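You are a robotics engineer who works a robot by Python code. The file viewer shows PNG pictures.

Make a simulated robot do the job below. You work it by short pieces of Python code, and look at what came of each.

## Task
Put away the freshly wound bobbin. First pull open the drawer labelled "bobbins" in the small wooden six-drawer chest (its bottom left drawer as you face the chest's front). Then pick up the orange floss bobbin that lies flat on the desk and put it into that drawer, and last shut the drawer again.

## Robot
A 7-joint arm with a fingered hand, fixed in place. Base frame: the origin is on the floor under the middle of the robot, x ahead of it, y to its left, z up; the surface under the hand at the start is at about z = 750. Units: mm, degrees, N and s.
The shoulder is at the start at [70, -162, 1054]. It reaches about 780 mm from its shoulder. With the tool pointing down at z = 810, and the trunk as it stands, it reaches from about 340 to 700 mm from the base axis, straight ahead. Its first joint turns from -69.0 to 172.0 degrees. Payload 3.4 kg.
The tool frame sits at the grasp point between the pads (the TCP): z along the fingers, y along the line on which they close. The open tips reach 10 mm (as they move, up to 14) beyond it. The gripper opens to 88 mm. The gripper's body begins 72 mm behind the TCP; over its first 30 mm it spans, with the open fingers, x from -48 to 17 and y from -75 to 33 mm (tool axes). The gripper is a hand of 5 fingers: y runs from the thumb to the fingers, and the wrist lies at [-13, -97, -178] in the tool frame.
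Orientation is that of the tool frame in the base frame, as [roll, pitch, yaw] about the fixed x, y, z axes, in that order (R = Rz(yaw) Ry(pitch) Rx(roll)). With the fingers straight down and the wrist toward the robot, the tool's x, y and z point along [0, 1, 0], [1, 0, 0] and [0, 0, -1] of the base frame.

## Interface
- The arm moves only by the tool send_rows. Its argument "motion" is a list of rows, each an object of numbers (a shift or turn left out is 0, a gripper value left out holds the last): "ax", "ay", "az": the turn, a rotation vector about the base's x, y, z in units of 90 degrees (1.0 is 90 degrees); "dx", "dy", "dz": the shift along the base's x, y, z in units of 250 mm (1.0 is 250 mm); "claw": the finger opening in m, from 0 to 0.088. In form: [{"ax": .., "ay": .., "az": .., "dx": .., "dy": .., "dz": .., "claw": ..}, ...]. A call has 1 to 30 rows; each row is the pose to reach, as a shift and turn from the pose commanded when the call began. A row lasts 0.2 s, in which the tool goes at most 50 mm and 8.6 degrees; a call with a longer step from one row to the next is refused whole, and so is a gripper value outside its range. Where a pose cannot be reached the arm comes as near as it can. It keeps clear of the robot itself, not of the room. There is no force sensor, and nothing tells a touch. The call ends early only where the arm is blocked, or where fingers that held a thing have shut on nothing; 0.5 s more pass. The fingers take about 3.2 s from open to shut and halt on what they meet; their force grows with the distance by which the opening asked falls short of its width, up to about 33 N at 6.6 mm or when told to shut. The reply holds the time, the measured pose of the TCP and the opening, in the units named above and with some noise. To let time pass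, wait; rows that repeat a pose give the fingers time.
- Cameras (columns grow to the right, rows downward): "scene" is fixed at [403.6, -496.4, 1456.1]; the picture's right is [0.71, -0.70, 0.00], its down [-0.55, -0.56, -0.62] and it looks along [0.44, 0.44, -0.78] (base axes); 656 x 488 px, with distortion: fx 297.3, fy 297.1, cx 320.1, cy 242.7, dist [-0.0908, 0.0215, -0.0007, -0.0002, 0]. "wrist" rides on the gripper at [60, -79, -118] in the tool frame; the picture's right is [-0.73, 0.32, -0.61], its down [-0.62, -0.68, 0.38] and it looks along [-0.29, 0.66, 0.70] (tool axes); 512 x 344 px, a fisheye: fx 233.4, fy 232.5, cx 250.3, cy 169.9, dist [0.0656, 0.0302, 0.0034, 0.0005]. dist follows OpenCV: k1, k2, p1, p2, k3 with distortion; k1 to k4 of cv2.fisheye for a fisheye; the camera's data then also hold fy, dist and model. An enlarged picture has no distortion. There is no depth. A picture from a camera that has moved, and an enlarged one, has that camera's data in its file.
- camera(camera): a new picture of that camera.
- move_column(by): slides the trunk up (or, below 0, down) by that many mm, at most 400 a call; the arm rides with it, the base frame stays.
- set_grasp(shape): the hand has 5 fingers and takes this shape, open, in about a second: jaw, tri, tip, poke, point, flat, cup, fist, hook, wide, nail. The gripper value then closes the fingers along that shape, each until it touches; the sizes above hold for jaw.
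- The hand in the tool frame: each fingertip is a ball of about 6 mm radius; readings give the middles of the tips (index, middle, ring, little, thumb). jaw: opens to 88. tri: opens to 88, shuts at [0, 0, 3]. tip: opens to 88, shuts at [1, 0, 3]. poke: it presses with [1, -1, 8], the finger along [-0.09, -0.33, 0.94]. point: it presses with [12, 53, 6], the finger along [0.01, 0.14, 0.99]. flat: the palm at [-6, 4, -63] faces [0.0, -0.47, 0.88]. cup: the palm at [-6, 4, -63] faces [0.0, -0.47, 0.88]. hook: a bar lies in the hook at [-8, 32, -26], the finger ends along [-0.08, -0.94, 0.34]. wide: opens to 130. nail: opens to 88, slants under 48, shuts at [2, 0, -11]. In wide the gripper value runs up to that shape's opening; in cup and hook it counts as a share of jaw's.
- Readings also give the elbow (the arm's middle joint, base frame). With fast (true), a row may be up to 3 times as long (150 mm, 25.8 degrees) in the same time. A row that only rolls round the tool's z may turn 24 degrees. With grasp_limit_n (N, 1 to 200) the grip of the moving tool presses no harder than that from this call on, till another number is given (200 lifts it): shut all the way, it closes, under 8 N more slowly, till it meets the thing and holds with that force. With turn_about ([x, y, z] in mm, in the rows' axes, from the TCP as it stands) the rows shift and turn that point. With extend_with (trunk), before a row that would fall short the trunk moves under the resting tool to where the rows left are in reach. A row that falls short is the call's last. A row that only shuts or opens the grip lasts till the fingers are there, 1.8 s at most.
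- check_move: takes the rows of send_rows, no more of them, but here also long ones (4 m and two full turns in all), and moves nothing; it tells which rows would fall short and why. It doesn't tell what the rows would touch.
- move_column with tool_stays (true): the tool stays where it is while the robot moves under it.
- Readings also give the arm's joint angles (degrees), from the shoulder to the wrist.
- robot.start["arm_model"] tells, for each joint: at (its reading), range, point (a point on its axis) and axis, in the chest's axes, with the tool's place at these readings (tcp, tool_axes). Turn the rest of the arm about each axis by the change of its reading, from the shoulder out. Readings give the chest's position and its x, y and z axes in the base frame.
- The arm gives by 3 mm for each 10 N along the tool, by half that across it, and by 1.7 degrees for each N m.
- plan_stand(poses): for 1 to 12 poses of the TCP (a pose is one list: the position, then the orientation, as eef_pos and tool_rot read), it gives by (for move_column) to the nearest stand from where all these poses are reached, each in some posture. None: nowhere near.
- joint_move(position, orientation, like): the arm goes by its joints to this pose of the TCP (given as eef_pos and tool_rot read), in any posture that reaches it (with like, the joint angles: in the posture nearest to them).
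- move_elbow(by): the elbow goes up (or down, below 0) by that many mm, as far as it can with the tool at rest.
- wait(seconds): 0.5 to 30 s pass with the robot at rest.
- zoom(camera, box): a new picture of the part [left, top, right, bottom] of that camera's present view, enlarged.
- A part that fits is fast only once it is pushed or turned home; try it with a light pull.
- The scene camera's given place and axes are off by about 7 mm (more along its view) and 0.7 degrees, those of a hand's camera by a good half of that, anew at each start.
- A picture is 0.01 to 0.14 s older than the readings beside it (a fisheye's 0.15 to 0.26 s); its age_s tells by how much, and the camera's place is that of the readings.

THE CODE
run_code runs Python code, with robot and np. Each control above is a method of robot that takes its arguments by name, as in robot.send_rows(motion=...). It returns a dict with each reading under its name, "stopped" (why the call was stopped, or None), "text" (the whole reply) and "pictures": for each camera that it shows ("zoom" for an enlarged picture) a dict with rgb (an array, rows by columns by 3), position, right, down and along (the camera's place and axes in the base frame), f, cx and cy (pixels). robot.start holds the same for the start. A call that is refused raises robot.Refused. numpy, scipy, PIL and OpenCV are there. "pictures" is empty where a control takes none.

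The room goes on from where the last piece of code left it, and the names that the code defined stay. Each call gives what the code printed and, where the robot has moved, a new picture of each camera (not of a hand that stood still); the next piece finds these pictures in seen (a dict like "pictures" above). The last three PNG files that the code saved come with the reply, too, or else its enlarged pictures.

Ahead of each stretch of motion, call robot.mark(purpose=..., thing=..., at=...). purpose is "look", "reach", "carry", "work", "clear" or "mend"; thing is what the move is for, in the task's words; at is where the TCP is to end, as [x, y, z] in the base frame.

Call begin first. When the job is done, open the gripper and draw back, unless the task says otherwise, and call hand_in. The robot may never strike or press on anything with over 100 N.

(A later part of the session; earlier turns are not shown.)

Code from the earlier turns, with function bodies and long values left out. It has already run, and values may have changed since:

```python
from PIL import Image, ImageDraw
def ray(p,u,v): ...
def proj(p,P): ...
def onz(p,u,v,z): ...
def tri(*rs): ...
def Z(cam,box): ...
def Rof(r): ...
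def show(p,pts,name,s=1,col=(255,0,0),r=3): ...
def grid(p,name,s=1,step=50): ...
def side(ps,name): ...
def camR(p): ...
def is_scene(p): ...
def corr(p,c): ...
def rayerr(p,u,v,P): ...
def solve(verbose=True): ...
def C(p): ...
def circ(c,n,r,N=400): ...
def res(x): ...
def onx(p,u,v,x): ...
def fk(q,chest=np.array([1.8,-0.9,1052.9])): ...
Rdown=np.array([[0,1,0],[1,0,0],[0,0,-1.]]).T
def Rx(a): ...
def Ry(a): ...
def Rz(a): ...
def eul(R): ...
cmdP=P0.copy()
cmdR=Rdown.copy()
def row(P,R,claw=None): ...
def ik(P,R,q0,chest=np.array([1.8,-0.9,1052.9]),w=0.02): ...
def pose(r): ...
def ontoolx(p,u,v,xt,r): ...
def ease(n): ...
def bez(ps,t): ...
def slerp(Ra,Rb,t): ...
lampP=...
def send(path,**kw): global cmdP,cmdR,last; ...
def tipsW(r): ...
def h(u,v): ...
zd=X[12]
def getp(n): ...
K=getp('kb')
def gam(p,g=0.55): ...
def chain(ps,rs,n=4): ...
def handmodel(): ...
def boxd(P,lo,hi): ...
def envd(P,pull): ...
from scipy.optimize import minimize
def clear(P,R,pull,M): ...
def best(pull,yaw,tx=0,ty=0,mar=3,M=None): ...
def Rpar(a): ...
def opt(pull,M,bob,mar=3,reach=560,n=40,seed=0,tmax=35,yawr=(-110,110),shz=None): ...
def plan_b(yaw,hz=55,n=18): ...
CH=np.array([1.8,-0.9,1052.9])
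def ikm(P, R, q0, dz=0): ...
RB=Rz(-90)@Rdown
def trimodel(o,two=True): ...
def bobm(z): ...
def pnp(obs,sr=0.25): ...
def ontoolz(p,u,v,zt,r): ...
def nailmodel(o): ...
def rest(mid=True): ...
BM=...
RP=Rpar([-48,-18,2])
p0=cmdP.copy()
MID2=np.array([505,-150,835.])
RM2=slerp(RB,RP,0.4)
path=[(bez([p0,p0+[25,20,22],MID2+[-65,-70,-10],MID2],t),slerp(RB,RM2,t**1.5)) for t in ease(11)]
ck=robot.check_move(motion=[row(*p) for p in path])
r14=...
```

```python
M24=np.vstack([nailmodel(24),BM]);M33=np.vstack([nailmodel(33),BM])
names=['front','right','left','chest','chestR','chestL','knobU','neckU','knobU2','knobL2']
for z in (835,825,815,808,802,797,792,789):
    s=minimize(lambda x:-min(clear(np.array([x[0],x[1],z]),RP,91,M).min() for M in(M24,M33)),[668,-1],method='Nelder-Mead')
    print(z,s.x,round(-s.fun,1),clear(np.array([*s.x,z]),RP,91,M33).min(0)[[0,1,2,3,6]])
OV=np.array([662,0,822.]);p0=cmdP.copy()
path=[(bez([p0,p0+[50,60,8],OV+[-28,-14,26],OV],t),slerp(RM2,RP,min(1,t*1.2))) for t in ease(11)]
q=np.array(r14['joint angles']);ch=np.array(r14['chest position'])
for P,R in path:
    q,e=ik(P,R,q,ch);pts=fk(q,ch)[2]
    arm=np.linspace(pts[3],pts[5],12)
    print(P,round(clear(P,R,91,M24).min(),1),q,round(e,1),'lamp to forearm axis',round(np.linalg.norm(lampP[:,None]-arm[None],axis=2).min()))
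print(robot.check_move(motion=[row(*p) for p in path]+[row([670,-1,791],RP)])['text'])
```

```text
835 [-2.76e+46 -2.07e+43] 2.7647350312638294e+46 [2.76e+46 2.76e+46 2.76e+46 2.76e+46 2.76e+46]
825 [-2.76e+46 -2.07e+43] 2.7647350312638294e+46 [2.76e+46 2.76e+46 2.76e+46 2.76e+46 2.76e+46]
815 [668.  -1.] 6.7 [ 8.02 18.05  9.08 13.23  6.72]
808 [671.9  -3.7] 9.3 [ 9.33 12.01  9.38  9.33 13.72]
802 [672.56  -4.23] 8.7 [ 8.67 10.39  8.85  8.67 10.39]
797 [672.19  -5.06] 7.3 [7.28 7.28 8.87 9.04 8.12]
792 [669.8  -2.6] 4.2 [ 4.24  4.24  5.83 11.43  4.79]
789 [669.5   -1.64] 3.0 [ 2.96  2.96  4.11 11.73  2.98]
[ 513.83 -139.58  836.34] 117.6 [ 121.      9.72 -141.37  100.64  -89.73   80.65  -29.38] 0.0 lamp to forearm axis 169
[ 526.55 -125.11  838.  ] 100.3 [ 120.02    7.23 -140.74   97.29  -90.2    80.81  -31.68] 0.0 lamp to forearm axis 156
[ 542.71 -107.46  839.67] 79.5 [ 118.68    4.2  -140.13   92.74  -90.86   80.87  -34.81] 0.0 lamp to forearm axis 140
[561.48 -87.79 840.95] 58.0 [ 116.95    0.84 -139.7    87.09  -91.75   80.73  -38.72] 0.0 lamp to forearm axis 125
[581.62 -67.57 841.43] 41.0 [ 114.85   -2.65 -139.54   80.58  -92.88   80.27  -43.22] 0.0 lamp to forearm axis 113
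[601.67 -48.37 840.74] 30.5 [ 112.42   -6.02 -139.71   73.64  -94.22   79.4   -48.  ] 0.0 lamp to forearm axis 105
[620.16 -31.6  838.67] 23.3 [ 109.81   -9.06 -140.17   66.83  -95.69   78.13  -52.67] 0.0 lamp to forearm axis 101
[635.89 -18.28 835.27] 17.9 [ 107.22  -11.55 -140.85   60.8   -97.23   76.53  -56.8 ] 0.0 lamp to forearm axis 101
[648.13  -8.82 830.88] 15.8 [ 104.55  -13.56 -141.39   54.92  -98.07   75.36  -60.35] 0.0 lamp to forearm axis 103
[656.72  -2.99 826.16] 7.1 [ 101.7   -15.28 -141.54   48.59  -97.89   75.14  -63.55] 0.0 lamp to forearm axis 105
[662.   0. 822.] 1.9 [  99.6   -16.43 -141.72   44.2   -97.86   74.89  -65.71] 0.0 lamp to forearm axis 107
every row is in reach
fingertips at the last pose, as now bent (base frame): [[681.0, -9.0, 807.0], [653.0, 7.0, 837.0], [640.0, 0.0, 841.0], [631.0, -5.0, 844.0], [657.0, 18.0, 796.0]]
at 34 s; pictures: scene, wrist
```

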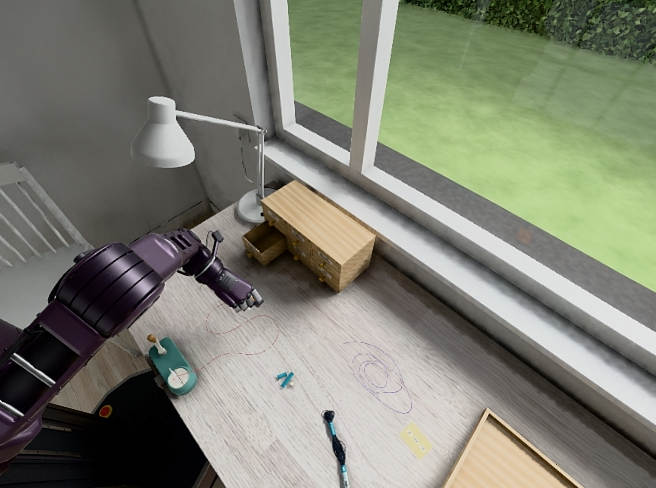

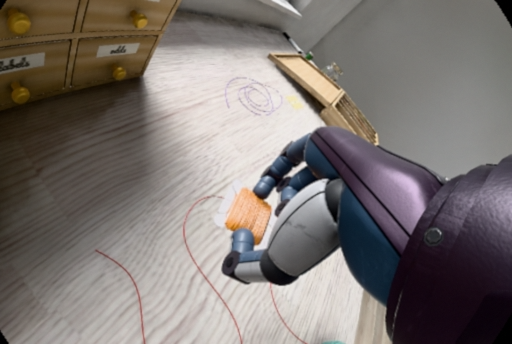

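```python
for z in (830,825,820,815,811,808,802,797):
    g=[(clear(np.array([x,y,z]),RP,91,M24).min(),clear(np.array([x,y,z]),RP,91,nailmodel(33)).min(),x,y) for x in range(650,678,2) for y in range(-14,10,2)]
    print(z,np.round(max(g),1))
OV=np.array([652,-5,827.]);p0=cmdP.copy()
path=[(bez([p0,p0+[50,60,8],OV+[-28,-16,22],OV],t),slerp(RM2,RP,min(1,t*1.15))) for t in ease(11)]
cl=[round(clear(P,R,91,M24).min(),1) for P,R in path];print(cl)
ck=robot.check_move(motion=[row(*p) for p in path]+[row([670,-1,791],RP)]);print(ck['text'])
if min(cl)>9 and ck['text'].startswith('every'):
    r15=send(path)
    W15=Z('wrist',[130,120,350,340]);S15=Z('scene',[215,195,305,272])
    def drawmodel(p,M,r,name,s=2,extra=None):
        P,R=pose(r);Q=M[:,:3]@R.T+P
        im=Image.fromarray(gam(p,0.7)['rgb']); im=im.resize((im.width*s,im.height*s),Image.LANCZOS); d=ImageDraw.Draw(im)
        for (u,v),q_,m in zip(proj(p,Q),Q,M):
            dep=(q_-p['position'])@p['along']
            if dep<40: continue
            rr=m[3]*p['f']/dep*s;u=(u+.5)*s-.5;v=(v+.5)*s-.5
            d.ellipse([u-rr,v-rr,u+rr,v+rr],outline=(0,255,0))
        if extra is not None:
            for u,v in proj(p,extra):
                u=(u+.5)*s-.5;v=(v+.5)*s-.5;d.ellipse([u-3,v-3,u+3,v+3],outline=(255,0,0))
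        im.save(name)
    DR=np.array([[621.6,50.5,815.3],[621.6,-34.5,815.3],[708,50.5,815.3],[708,-34.5,815.3],getp('ks'),getp('ls1'),getp('ls2')])
    show(gam(C(W15),0.7),DR,'a.png',2);drawmodel(C(S15),M24,r15,'b.png',extra=DR)
```

```text
830 [ 15.1  13.5 650.  -12. ]
825 [ 11.7  10.3 656.  -14. ]
820 [  9.    7.6 662.  -14. ]
815 [ 11.    9.7 670.  -14. ]
811 [ 10.8   9.2 672.   -6. ]
808 [ 10.9   9.2 672.   -4. ]
802 [  9.5   8.1 672.   -4. ]
797 [  7.    6.5 674.   -6. ]
[np.float64(117.7), np.float64(100.8), np.float64(81.0), np.float64(60.7), np.float64(44.3), np.float64(33.9), np.float64(27.8), np.float64(20.9), np.float64(17.0), np.float64(15.1), np.float64(11.8)]
every row is in reach
fingertips at the last pose, as now bent (base frame): [[681.0, -9.0, 807.0], [653.0, 7.0, 837.0], [640.0, 0.0, 841.0], [631.0, -5.0, 844.0], [657.0, 18.0, 796.0]]
time: 37.3
eef_pos: [652.3, -4.8, 827.5]
tool_rot: [162.1, -1.8, 42.4]
opening: 23.8
shape: nail
fingertips: [[1.9, 18.0, -9.6], [-6.9, -1.9, -48.1], [-21.1, -4.2, -54.1], [-31.4, -5.2, -57.9], [1.5, -20.1, -10.4]]
joint angles: [100.7, -11.6, -132.9, 52.1, -106.4, 80.4, -62.8]
elbow: [365.1, -79.4, 1065.0]
joints allow a turn about the tool's z of: [10.0, -80.0]
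trunk travel left (down, up): [-515.0, 425.0]
chest position: [1.0, 0.2, 1028.7]
chest axes: [[1.0, 0.0, -0.0013], [0.0, 1.0, 0.0005], [0.0013, -0.0005, 1.0]]
err [0.3 0.2 0.5] [ 0.01  0.15 -0.21]
at 37 s; pictures: scene, wrist, a.png, b.png
```

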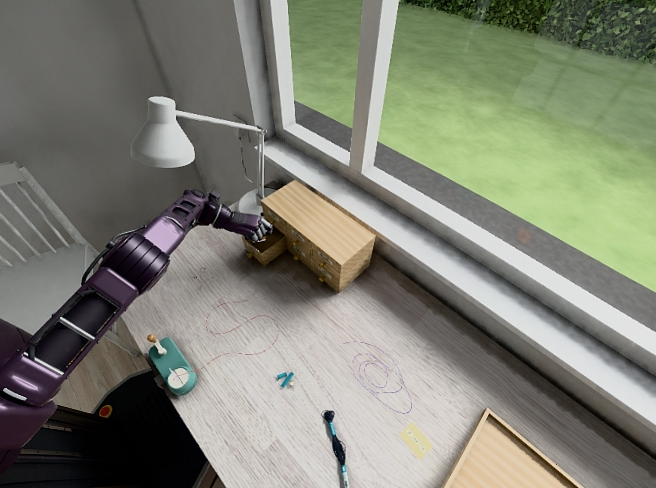

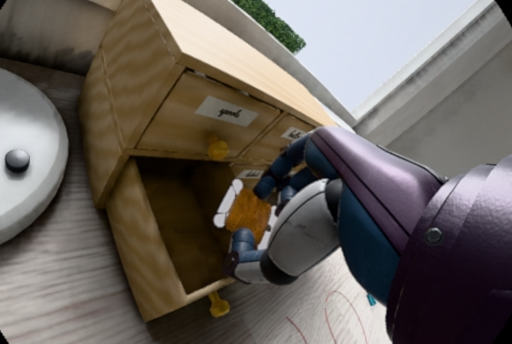

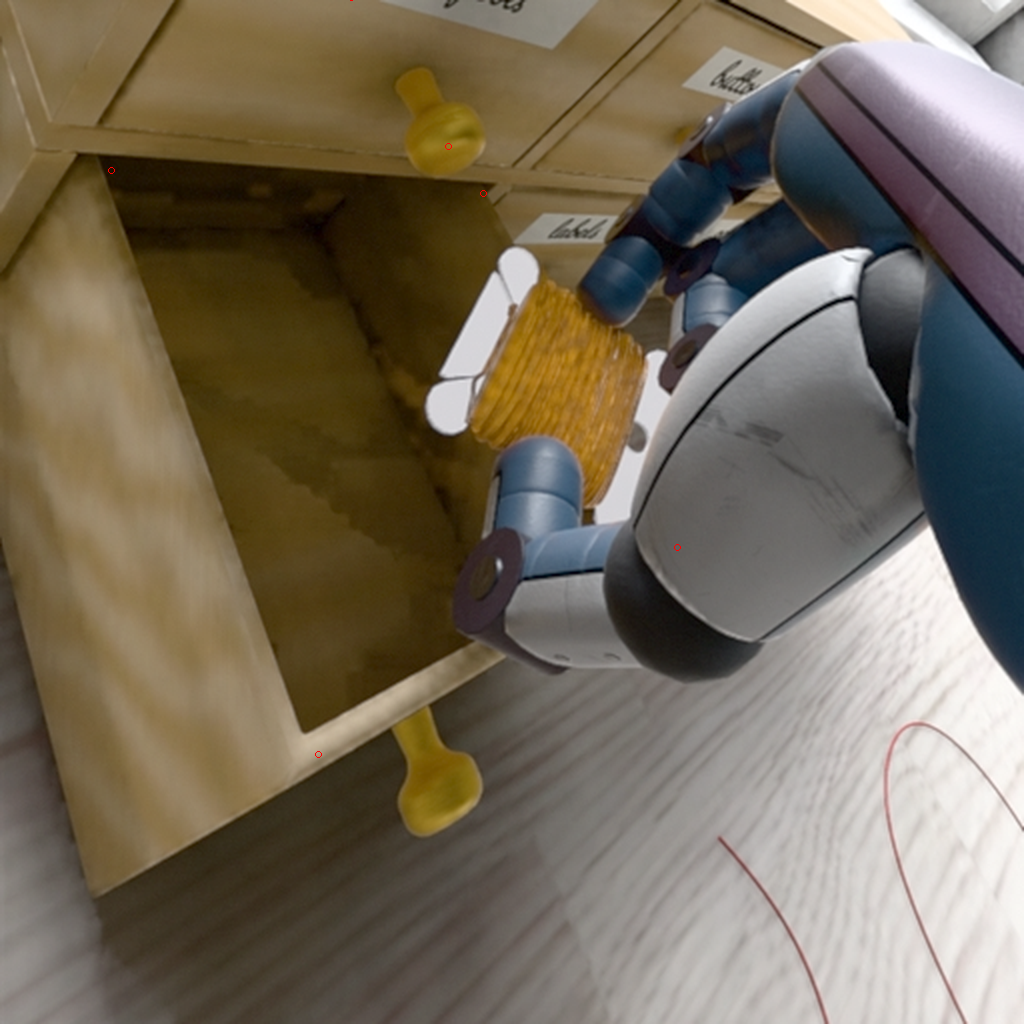

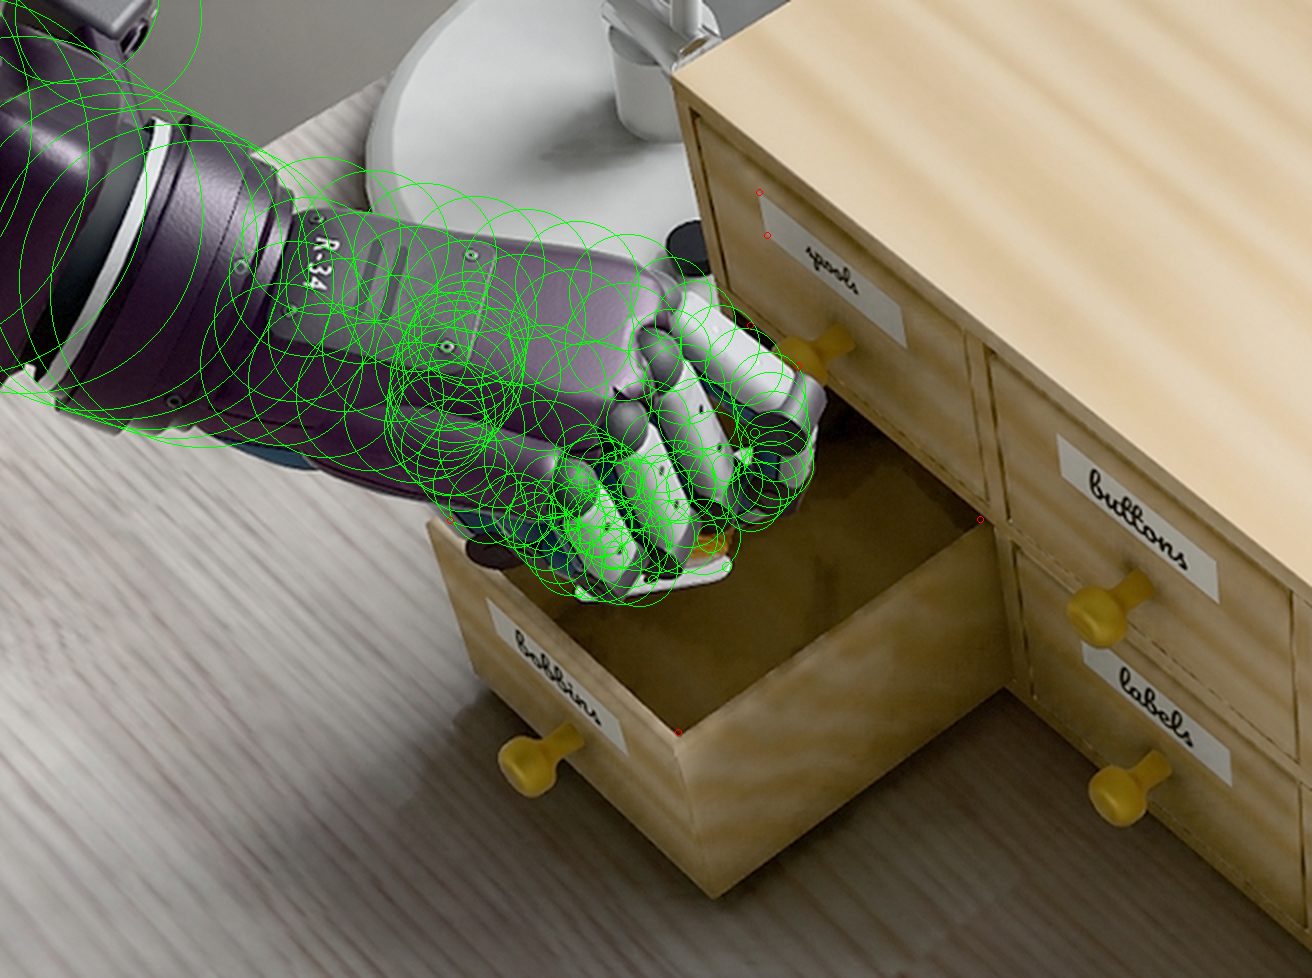

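```python
def ony(p,u,v,y):
    o,d=ray(p,u,v); return o+d*(y-o[1])/d[1]
kopen=onz(C(S15),*h(528,766),K[2]);print('open knob',kopen,K-kopen)
obs=[(DR[0],W15,*h(303,733)),(getp('ks'),W15,*h(444,138)),(DR[2],W15,*h(99,156)),(DR[3],W15,*h(477,184)),(kopen,W15,*h(440,792)),(onx(C(S15),*h(907,348),707.75),W15,*h(553,48))]
print(pnp(obs),pnp(obs,.01),W15['position'],pose(r15)[0]+pose(r15)[1]@[60,-79,-118],cmdP+cmdR@[60,-79,-118])
S15b=Z('scene',[235,212,290,256]);show(gam(S15b,.65),None,'a.png',2)
P,R=pose(r15)
print('card corner',tri(ray(C(S15),*h(731,572)),ray(C(W15),*h(662,351))),P+R@[-13,13.5,-9])
```

```text
open knob [604.09   8.72 777.89] [90.09  0.25  0.  ]
(array([-2.31,  0.02,  0.79,  0.05,  0.17, -0.05]), array([0.61, 0.52, 0.59, 0.2 , 0.19, 0.17]), np.float64(11.69945190152444)) (array([-2.73,  0.05,  0.49,  0.  ,  0.  , -0.  ]), array([0.24, 0.35, 0.34, 0.01, 0.01, 0.01]), np.float64(12.125713345835157)) [619.5 115.6 916.3] [619.4  116.07 917.35] [618.41 115.77 916.74]
card corner (array([650.14, -24.35, 839.51]), [1.9, 1.9]) [649.21 -21.27 839.8 ]
at 37 s; pictures: a.png
```

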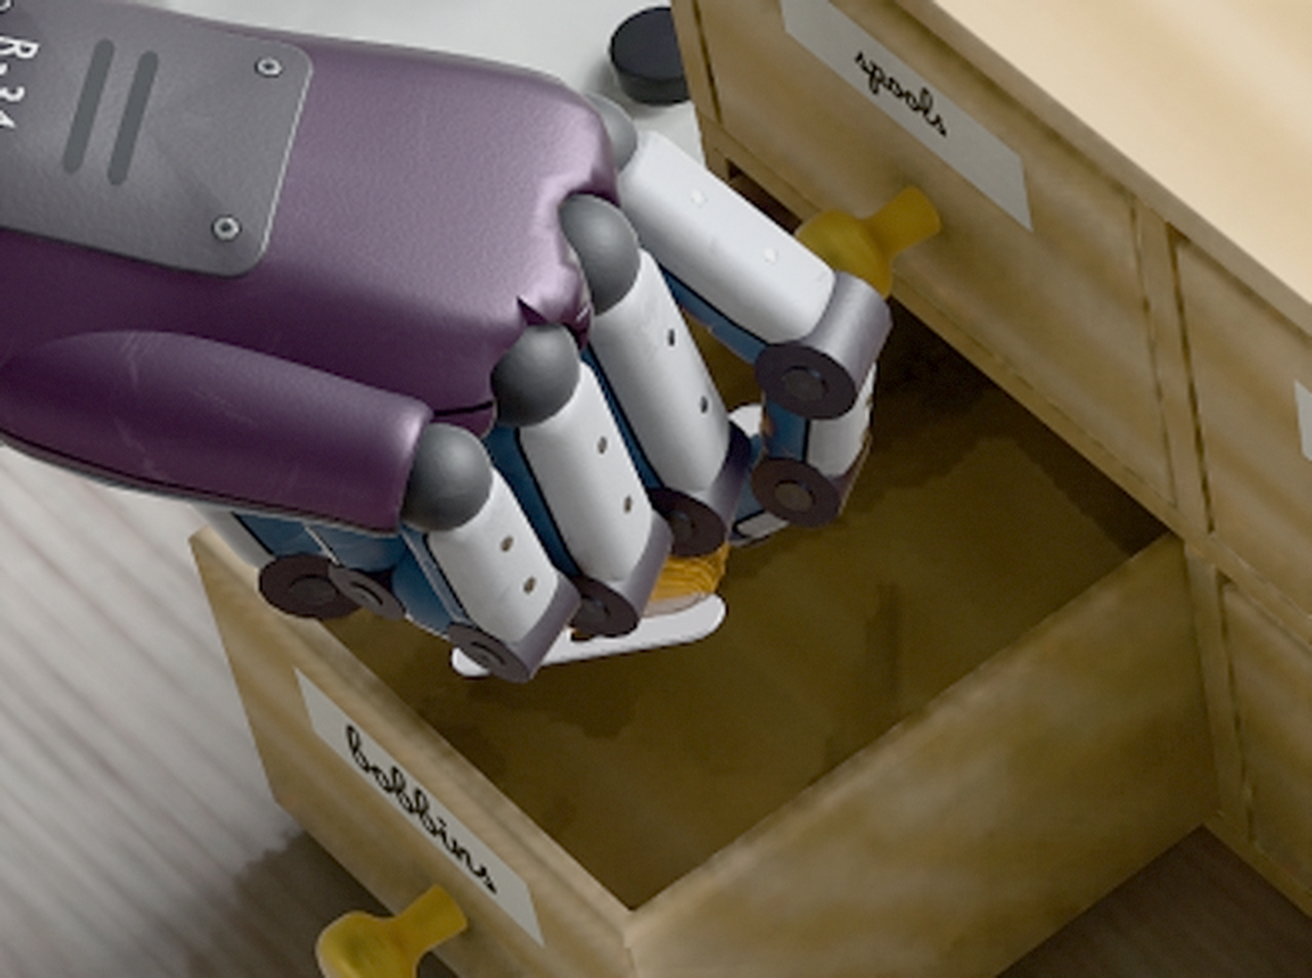

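```python
ins=[(656,-7,824),(662,-9,819),(668,-8,813),(671,-5.5,806),(671.5,-4.5,800),(671,-3.5,795),(670.3,-2.8,792.5)]
print([round(clear(np.array(p),RP,90.3,M24).min(),1) for p in ins],[round(clear(np.array(p),RP,90.3,nailmodel(34)).min(),1) for p in ins])
robot.mark(purpose='carry',thing='orange floss bobbin',at=list(ins[-1]))
r16=send([(np.array(p),RP) for p in ins])
W16=Z('wrist',[130,100,360,340]);S16=Z('scene',[235,212,290,256])
show(gam(C(W16),0.65),DR,'a.png',2);show(gam(S16,.65),None,'b.png',2)
```

```text
[np.float64(8.1), np.float64(5.3), np.float64(8.9), np.float64(9.6), np.float64(8.7), np.float64(5.4), np.float64(4.3)] [np.float64(9.0), np.float64(6.1), np.float64(6.1), np.float64(7.4), np.float64(6.5), np.float64(4.8), np.float64(3.9)]
time: 39.1
eef_pos: [670.8, -3.5, 793.2]
tool_rot: [162.1, -1.7, 42.3]
opening: 23.8
shape: nail
fingertips: [[1.9, 18.0, -9.6], [-6.9, -1.9, -48.1], [-21.1, -4.2, -54.1], [-31.4, -5.2, -57.9], [1.5, -20.1, -10.4]]
joint angles: [88.8, -13.4, -121.6, 36.3, -120.6, 80.9, -71.1]
elbow: [363.0, -67.3, 1006.7]
joints allow a turn about the tool's z of: [0.0, -80.0]
trunk travel left (down, up): [-515.0, 425.0]
chest position: [1.6, -0.6, 1026.3]
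chest axes: [[1.0, 0.0, -0.0013], [0.0, 1.0, 0.0005], [0.0013, -0.0005, 1.0]]
err [ 0.5 -0.7  0.7] [-0.06  0.22 -0.31]
at 39 s; pictures: scene, wrist, a.png, b.png
```

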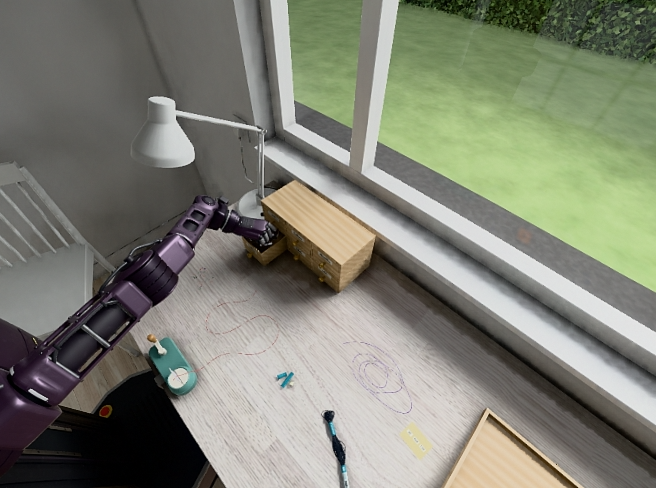

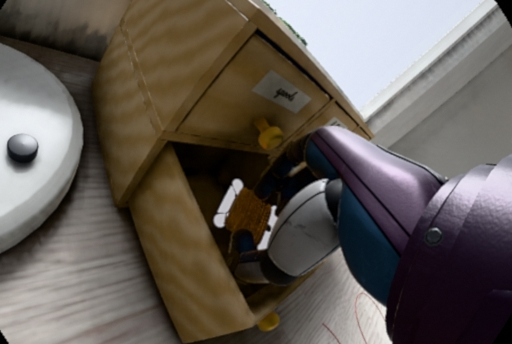

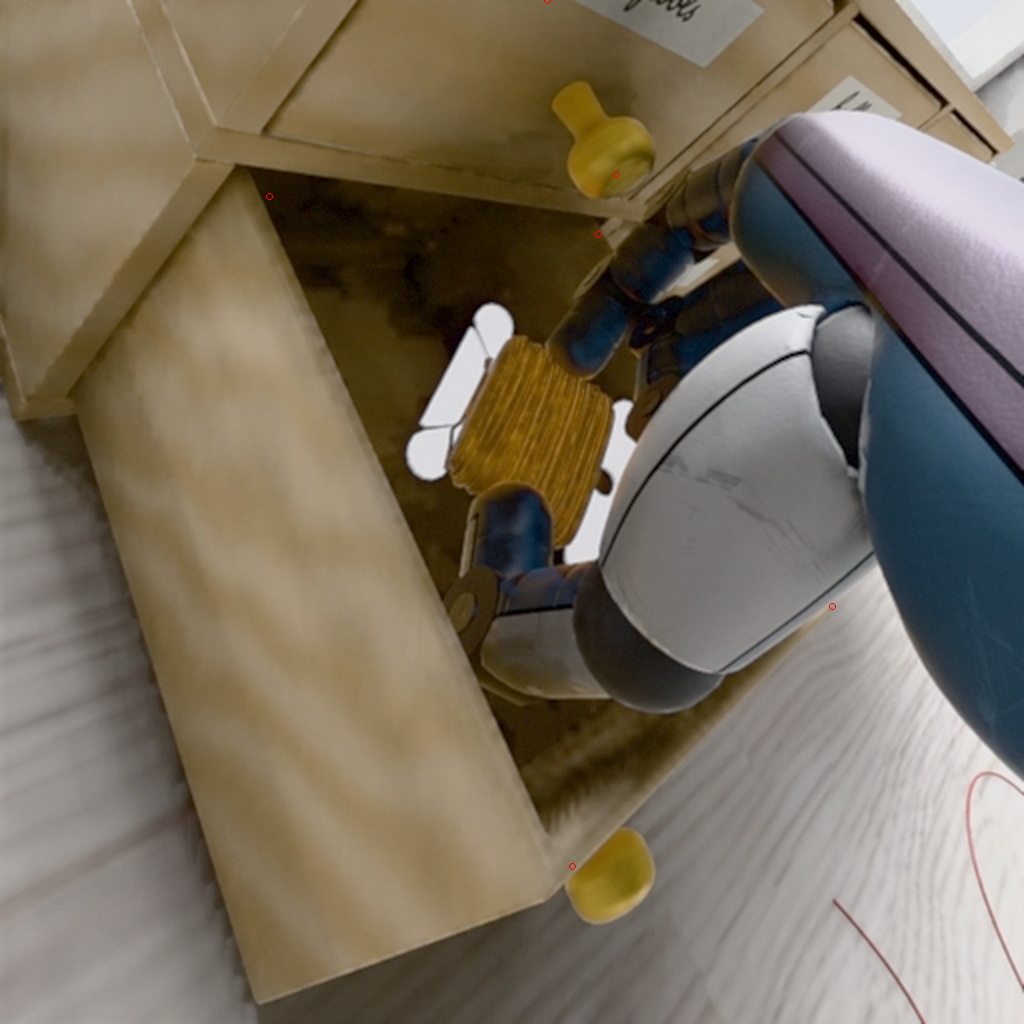

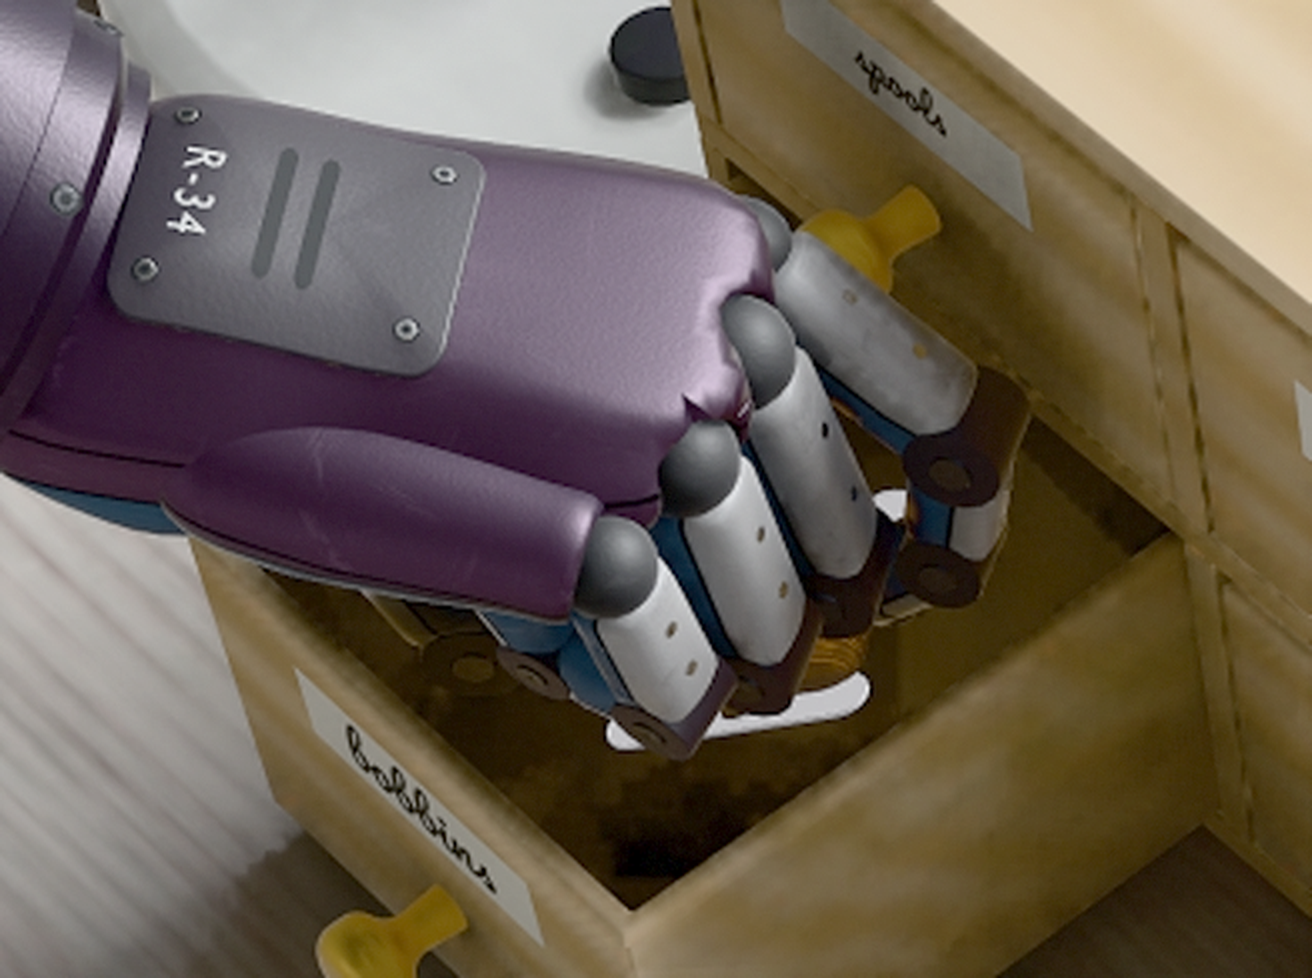

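```python
robot.mark(purpose='clear',thing='orange floss bobbin',at=[640,-5,835])
r17=send([(cmdP.copy(),RP,35)])
W17=Z('wrist',[130,100,360,340]);S17=Z('scene',[235,212,290,256])
show(gam(C(W17),0.65),None,'a.png',2);show(gam(S17,.65),None,'b.png',2)
```

```text
time: 40.5
eef_pos: [670.7, -3.3, 793.1]
tool_rot: [162.1, -1.8, 42.4]
opening: 35.6
shape: nail
fingertips: [[0.3, 23.7, -10.9], [-7.5, -2.8, -40.2], [-20.5, -5.9, -47.2], [-31.1, -6.7, -53.4], [1.3, -23.6, -11.8]]
joint angles: [88.9, -13.4, -121.7, 36.4, -120.5, 80.9, -71.0]
elbow: [363.0, -67.3, 1006.7]
joints allow a turn about the tool's z of: [0.0, -80.0]
trunk travel left (down, up): [-515.0, 425.0]
chest position: [1.6, -0.5, 1026.1]
chest axes: [[1.0, 0.0, -0.0013], [0.0, 1.0, 0.0004], [0.0013, -0.0004, 1.0]]
err [ 0.4 -0.5  0.6] [ 0.01  0.15 -0.21]
at 40 s; pictures: scene, wrist, a.png, b.png
```

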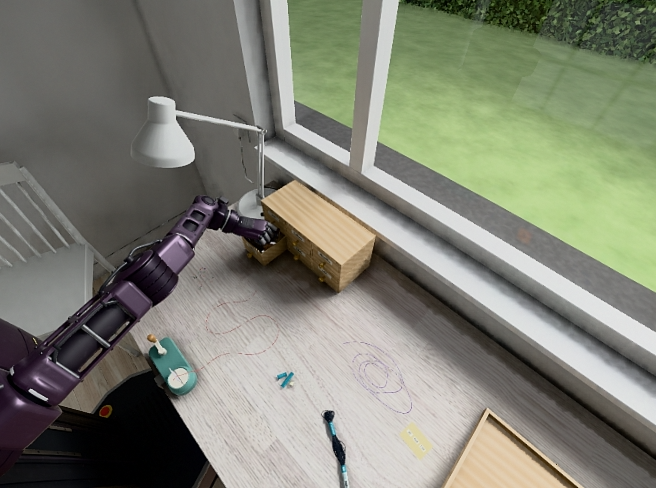

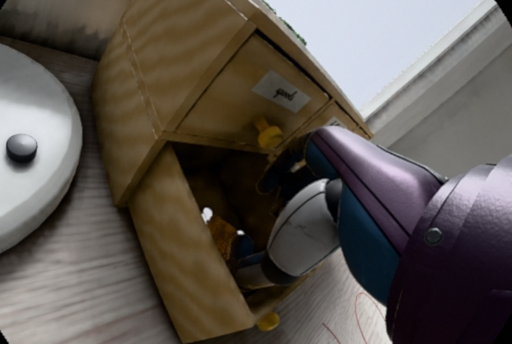

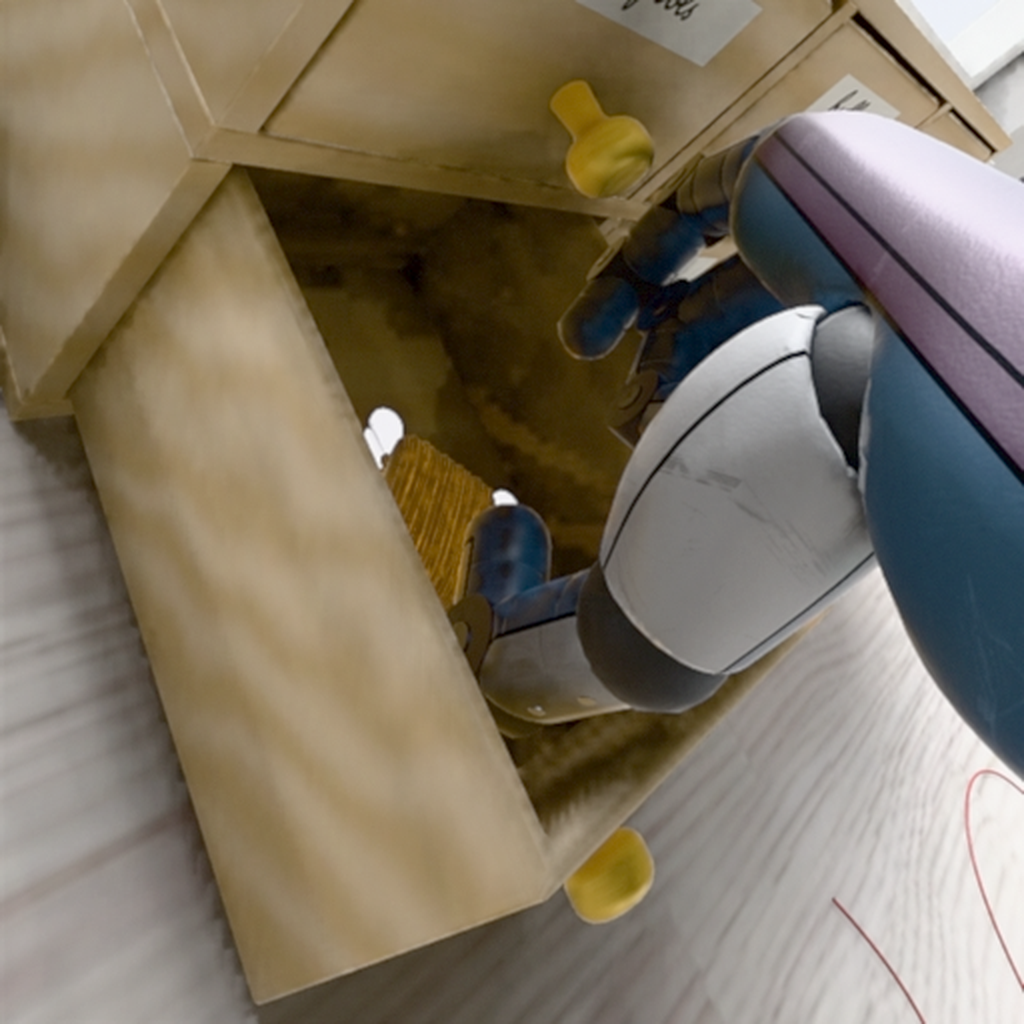

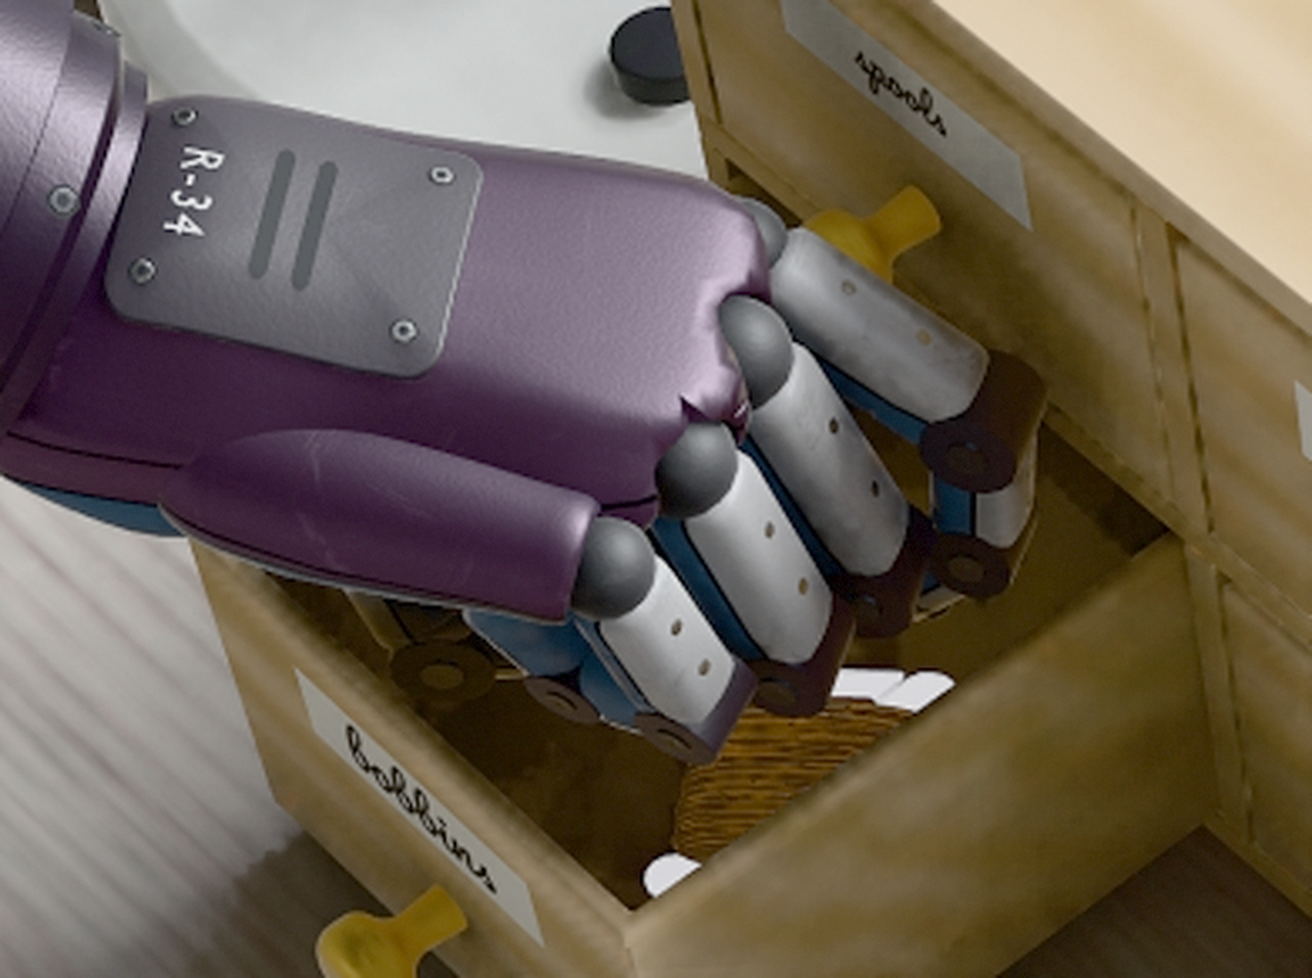

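```python
RS=Ry(-33)@Rz(-72)@Rdown
TIP=np.array([2,0,-11.])
PS=np.array([kopen[0]-27,8.8,778.])-RS@TIP
from scipy.interpolate import CubicSpline
wp=np.array([cmdP,(671,-4.5,801),(667.5,-7,813),(654,-7,826),(628,-2,834),(598,4,828),(581,8,803),PS+[-3,0,10],PS])
sl=np.r_[0,np.cumsum(np.linalg.norm(np.diff(wp,axis=0),axis=1))];cs=CubicSpline(sl/sl[-1],wp,bc_type='natural')
def sm(t):t=np.clip(t,0,1);return 3*t*t-2*t**3
n=15
path=[(cs(t),slerp(RP,RS,0.5*sm((t-0.22)/0.75)+0.5*np.clip((t-0.22)/0.75,0,1)),max(0,35-4*(i+1))) for i,t in enumerate(ease(n))]
def clear2(P,R,pull,M):
    Q=M[:,:3]@R.T+P
    return round(clear(P,R,pull,M).min(),1),round((boxd(Q,(689-pull,2,771),(708-pull,16,785))-M[:,3]).min(),1),round((Q[:,2]-M[:,3]).min()-zd,1)
q=np.array(r17['joint angles']);ch=np.array(r17['chest position'])
for P,R,c in path:
    q,e=ik(P,R,q,ch);pts=fk(q,ch)[2];arm=np.linspace(pts[3],pts[5],12)
    print(P,c,clear2(P,R,90.3,nailmodel(min(35,c+6))),q,round(e,1),round(np.linalg.norm(lampP[:,None]-arm[None],axis=2).min()))
PE=np.array([684,8.9,778.])-RS@TIP
print('end',PE,clear2(PE,RS,0,nailmodel(0)),clear(PE,RS,0,nailmodel(0)).min(0))
print(robot.check_move(motion=[row(*p) for p in path]+[row(PS*(1-t)+PE*t,RS) for t in(.3,.6,1.03)])['text'])
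```

```text
[670.99  -4.06 798.91] 31 (np.float64(5.7), np.float64(26.5), np.float64(43.4)) [  90.13  -12.42 -122.15   38.57 -119.65   81.    -70.37] 0.0 130
[669.99  -5.87 807.15] 27 (np.float64(6.7), np.float64(31.4), np.float64(51.9)) [  92.29  -11.83 -124.1    41.   -117.02   81.    -69.47] 0.0 123
[665.46  -7.38 816.07] 23 (np.float64(7.2), np.float64(36.8), np.float64(61.4)) [  95.42  -11.05 -126.99   45.36 -113.4    81.    -67.29] 0.0 115
[657.08  -7.33 823.98] 19 (np.float64(11.0), np.float64(41.7), np.float64(70.0)) [  98.91  -10.48 -129.91   50.72 -109.76   81.    -64.25] 0.0 109
[646.17  -5.76 829.89] 15 (np.float64(14.9), np.float64(45.4), np.float64(76.5)) [ 102.35   -9.99 -132.25   56.86 -106.83   81.    -58.2 ] 0.0 106
[633.65  -3.2  833.32] 11 (np.float64(16.8), np.float64(47.3), np.float64(80.7)) [ 105.35   -9.77 -133.97   62.85 -104.67   81.    -50.87] 0.0 106
[619.91  -0.37 834.2 ] 7 (np.float64(19.7), np.float64(48.7), np.float64(82.3)) [ 107.89   -9.74 -135.24   68.66 -103.13   81.    -42.47] 0.0 109
[606.29   2.29 831.95] 3 (np.float64(24.3), np.float64(47.2), np.float64(80.7)) [ 109.68   -9.91 -136.18   73.84 -102.24   81.    -33.56] 0.0 116
[594.81   4.72 825.56] 0 (np.float64(25.2), np.float64(42.7), np.float64(74.8)) [ 110.35  -10.3  -136.91   77.72 -102.08   81.    -24.89] 0.0 126
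[586.58   6.73 815.42] 0 (np.float64(27.3), np.float64(36.2), np.float64(64.8)) [ 109.88  -10.83 -137.58   80.1  -102.59   81.    -17.08] 0.0 137
[581.24   7.96 803.71] 0 (np.float64(31.1), np.float64(28.8), np.float64(53.1)) [ 108.7   -11.33 -138.23   81.31 -103.48   81.    -10.52] 0.0 148
[578.35   8.29 792.33] 0 (np.float64(34.3), np.float64(22.2), np.float64(41.8)) [ 107.21  -11.69 -138.81   81.69 -104.55   81.     -5.48] 0.0 158
[577.89   8.22 782.25] 0 (np.float64(35.7), np.float64(17.9), np.float64(31.8)) [ 105.69  -11.99 -139.37   81.29 -105.53   80.87   -2.09] 0.0 165
[579.41   8.17 774.  ] 0 (np.float64(34.5), np.float64(15.3), np.float64(23.6)) [ 104.29  -12.27 -139.9    80.3  -106.28   80.59   -0.21] 0.0 170
[581.48   8.18 767.74] 0 (np.float64(32.5), np.float64(13.3), np.float64(17.3)) [ 103.2   -12.53 -140.36   79.12 -106.7    80.23   -0.08] 0.0 174
end [688.4    8.28 767.74] (np.float64(16.6), np.float64(-2.7), np.float64(17.8)) [16.63 26.9  33.06 23.2  28.81 34.82 18.4  29.29 64.5  64.37]
every row is in reach
fingertips at the last pose, as now bent (base frame): [[693.0, -13.0, 782.0], [664.0, 10.0, 798.0], [648.0, 9.0, 796.0], [637.0, 6.0, 796.0], [680.0, 32.0, 775.0]]
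at 40 s; pictures: scene, wrist
```

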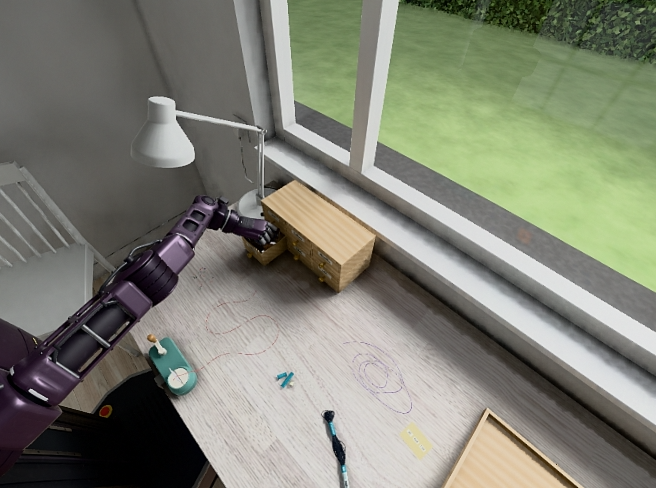

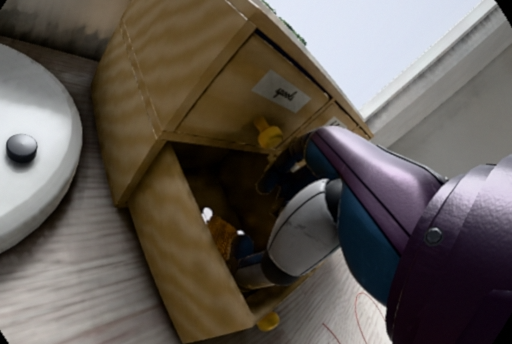

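```python
path=[(P,R,max(c,1.5)) for P,R,c in path]
robot.mark(purpose='reach',thing='knob of the bobbins drawer',at=[float(v) for v in PS])
r18=send(path,grasp_limit_n=10)
t18=tipsW(r18);print(t18)
W18=Z('wrist',[60,110,310,343]);S18=Z('scene',[215,212,295,275])
show(gam(C(W18),0.65),np.vstack([kopen,t18[[0,4]]]),'a.png',2);show(gam(C(S18),.65),np.vstack([kopen,t18[[0,4]]]),'b.png',2)
```

```text
time: 43.9
eef_pos: [581.9, 8.6, 769.6]
tool_rot: [168.9, -31.2, 21.1]
opening: 0.2
shape: nail
fingertips: [[3.4, 3.4, -10.1], [-6.9, -3.4, -43.6], [-20.7, -4.8, -51.0], [-29.6, -5.6, -55.8], [1.5, -6.4, -11.0]]
joint angles: [102.9, -12.6, -140.1, 78.8, -106.9, 80.3, -0.1]
elbow: [363.3, -76.9, 1073.9]
joints allow a turn about the tool's z of: [200.0, -70.0]
trunk travel left (down, up): [-515.0, 425.0]
chest position: [0.5, -0.9, 1029.4]
chest axes: [[1.0, 0.0, -0.0012], [0.0, 1.0, 0.0004], [0.0012, -0.0004, 1.0]]
err [0.42 0.42 1.86] [0.2  0.07 0.05]
[[580.01   6.38 780.4 ]
 [551.81   9.56 802.06]
 [536.41   6.62 800.89]
 [526.49   4.62 800.18]
 [575.45  15.11 778.56]]
at 44 s; pictures: scene, wrist, a.png, b.png
```

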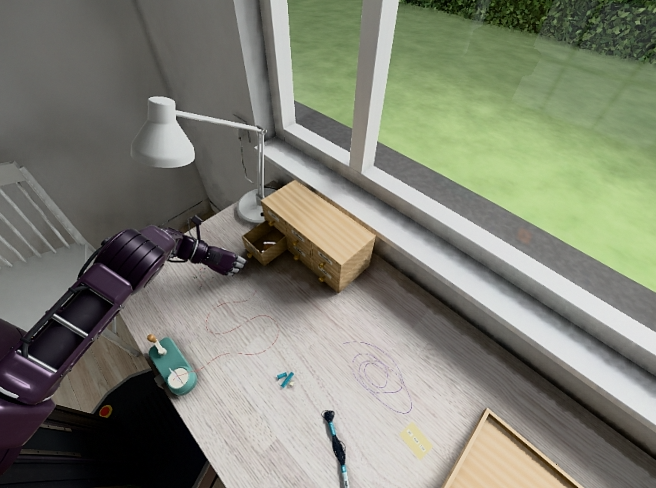

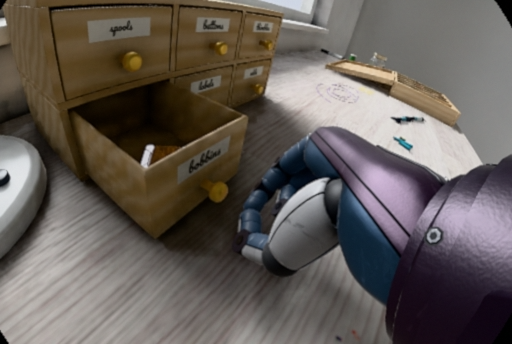

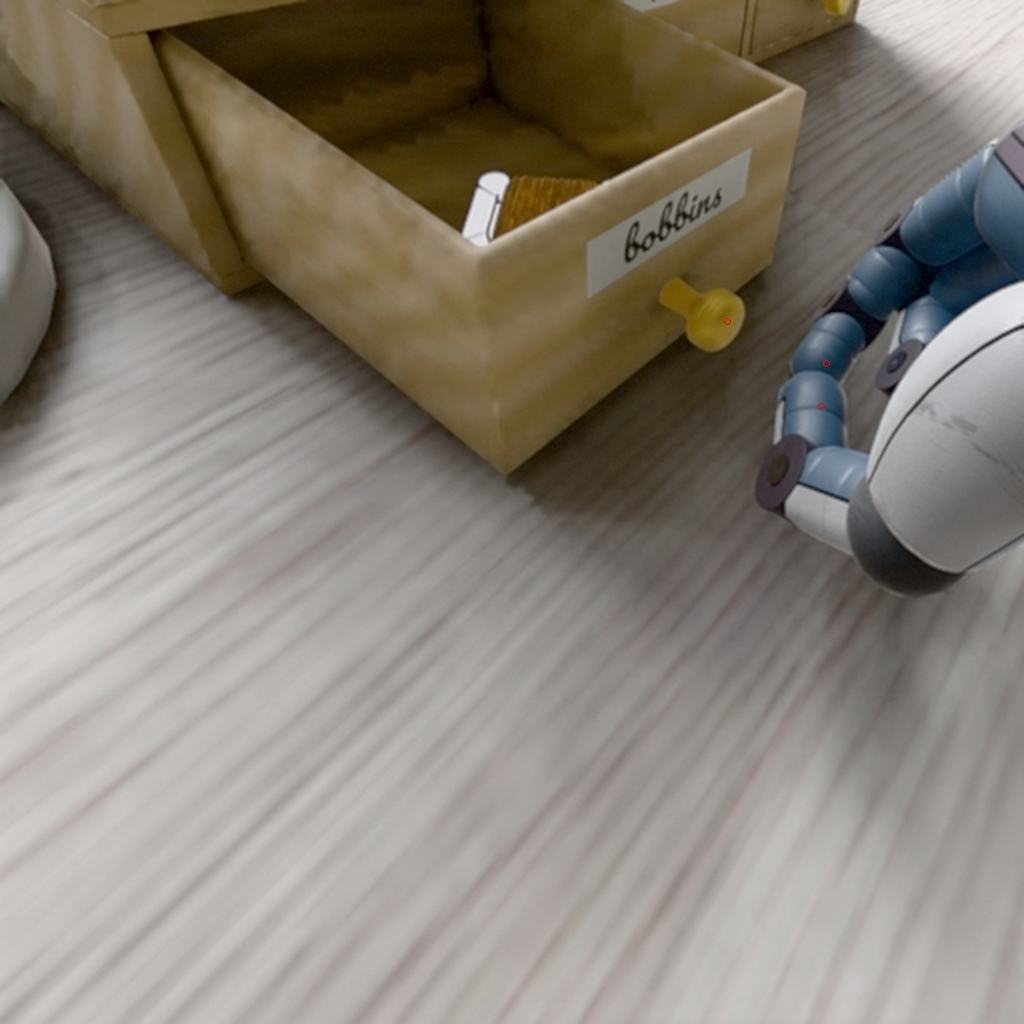

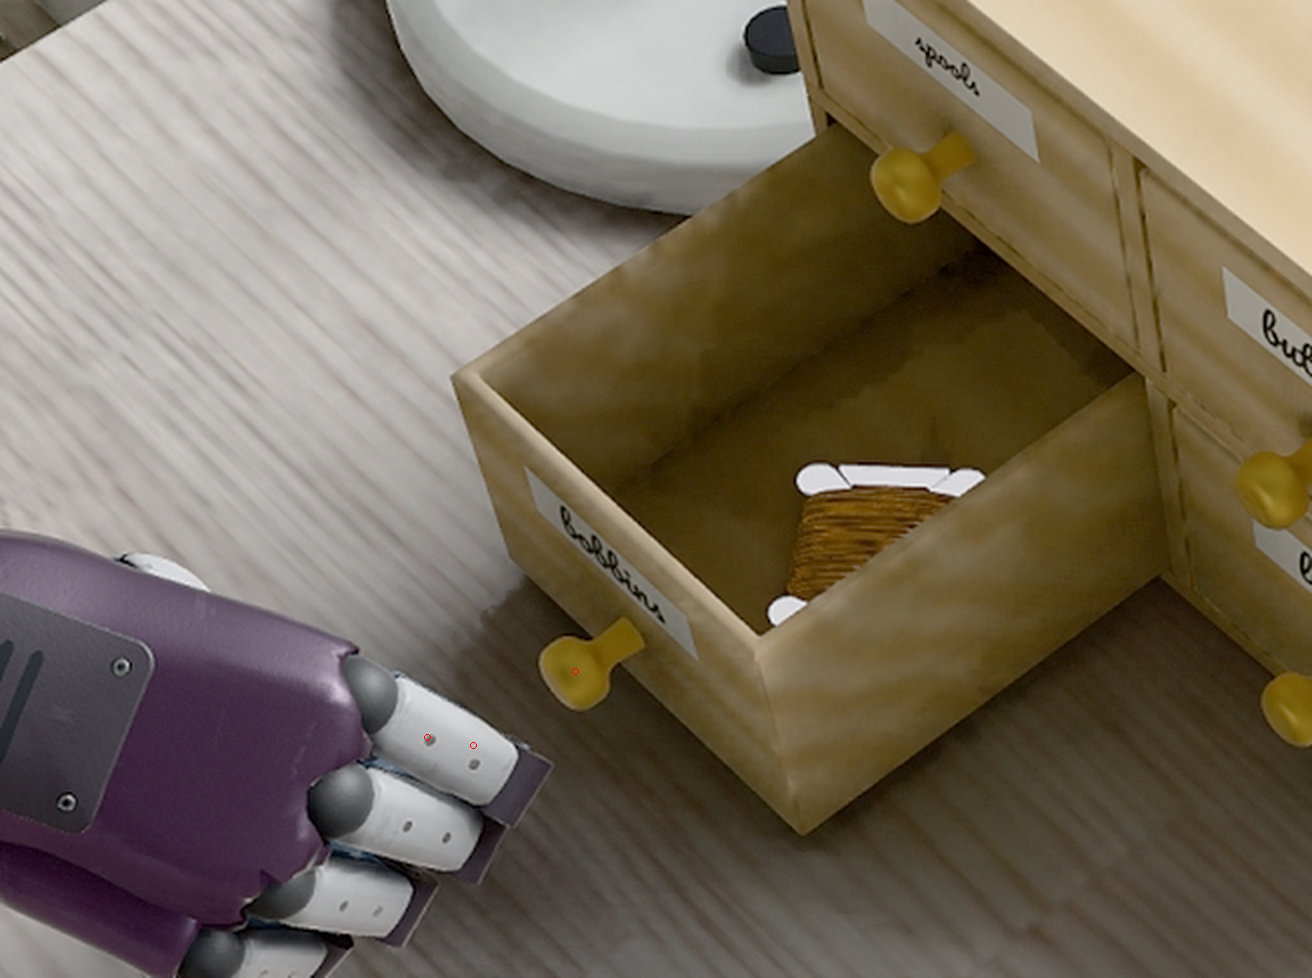

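```python
p0=cmdP.copy()
robot.mark(purpose='work',thing='bobbins drawer: push shut',at=[float(v) for v in p0+[104,0.5,0]])
ds=[4,9,15,23,33,44,55,66,76,85,92,96,98.5]
r19=send([(p0+[d,0.5*min(1,d/9),0],RS) for d in ds])
print(tipsW(r19))
W19=Z('wrist',[110,90,330,310]);S19=Z('scene',[250,205,305,255])
LB=np.array([getp(n) for n in('kb','ks','lb1','lb2','lb3','lb4','ls1','ls2')])
show(gam(C(W19),0.65),LB,'a.png',2);show(gam(C(S19),.65),LB,'b.png',2)
```

```text
time: 46.7
eef_pos: [680.4, 9.8, 769.7]
tool_rot: [168.9, -31.1, 21.2]
opening: 0.2
shape: nail
fingertips: [[4.8, 2.4, -11.2], [-7.2, -3.2, -45.4], [-20.7, -4.8, -51.0], [-29.6, -5.6, -55.8], [2.4, -7.4, -11.9]]
joint angles: [85.3, -14.3, -125.6, 36.5, -121.0, 77.4, -30.8]
elbow: [362.0, -63.1, 989.6]
joints allow a turn about the tool's z of: [10.0, -70.0]
trunk travel left (down, up): [-515.0, 425.0]
chest position: [0.5, -0.9, 1029.9]
chest axes: [[1.0, 0.0, -0.0012], [0.0, 1.0, 0.0004], [0.0012, -0.0004, 1.0]]
err [0.42 1.12 1.96] [0.16 0.17 0.15]
[[678.79   8.96 781.99]
 [649.2   10.44 803.6 ]
 [634.96   7.76 801.07]
 [625.05   5.75 800.37]
 [673.92  17.53 779.72]]
at 47 s; pictures: scene, wrist, a.png, b.png
```

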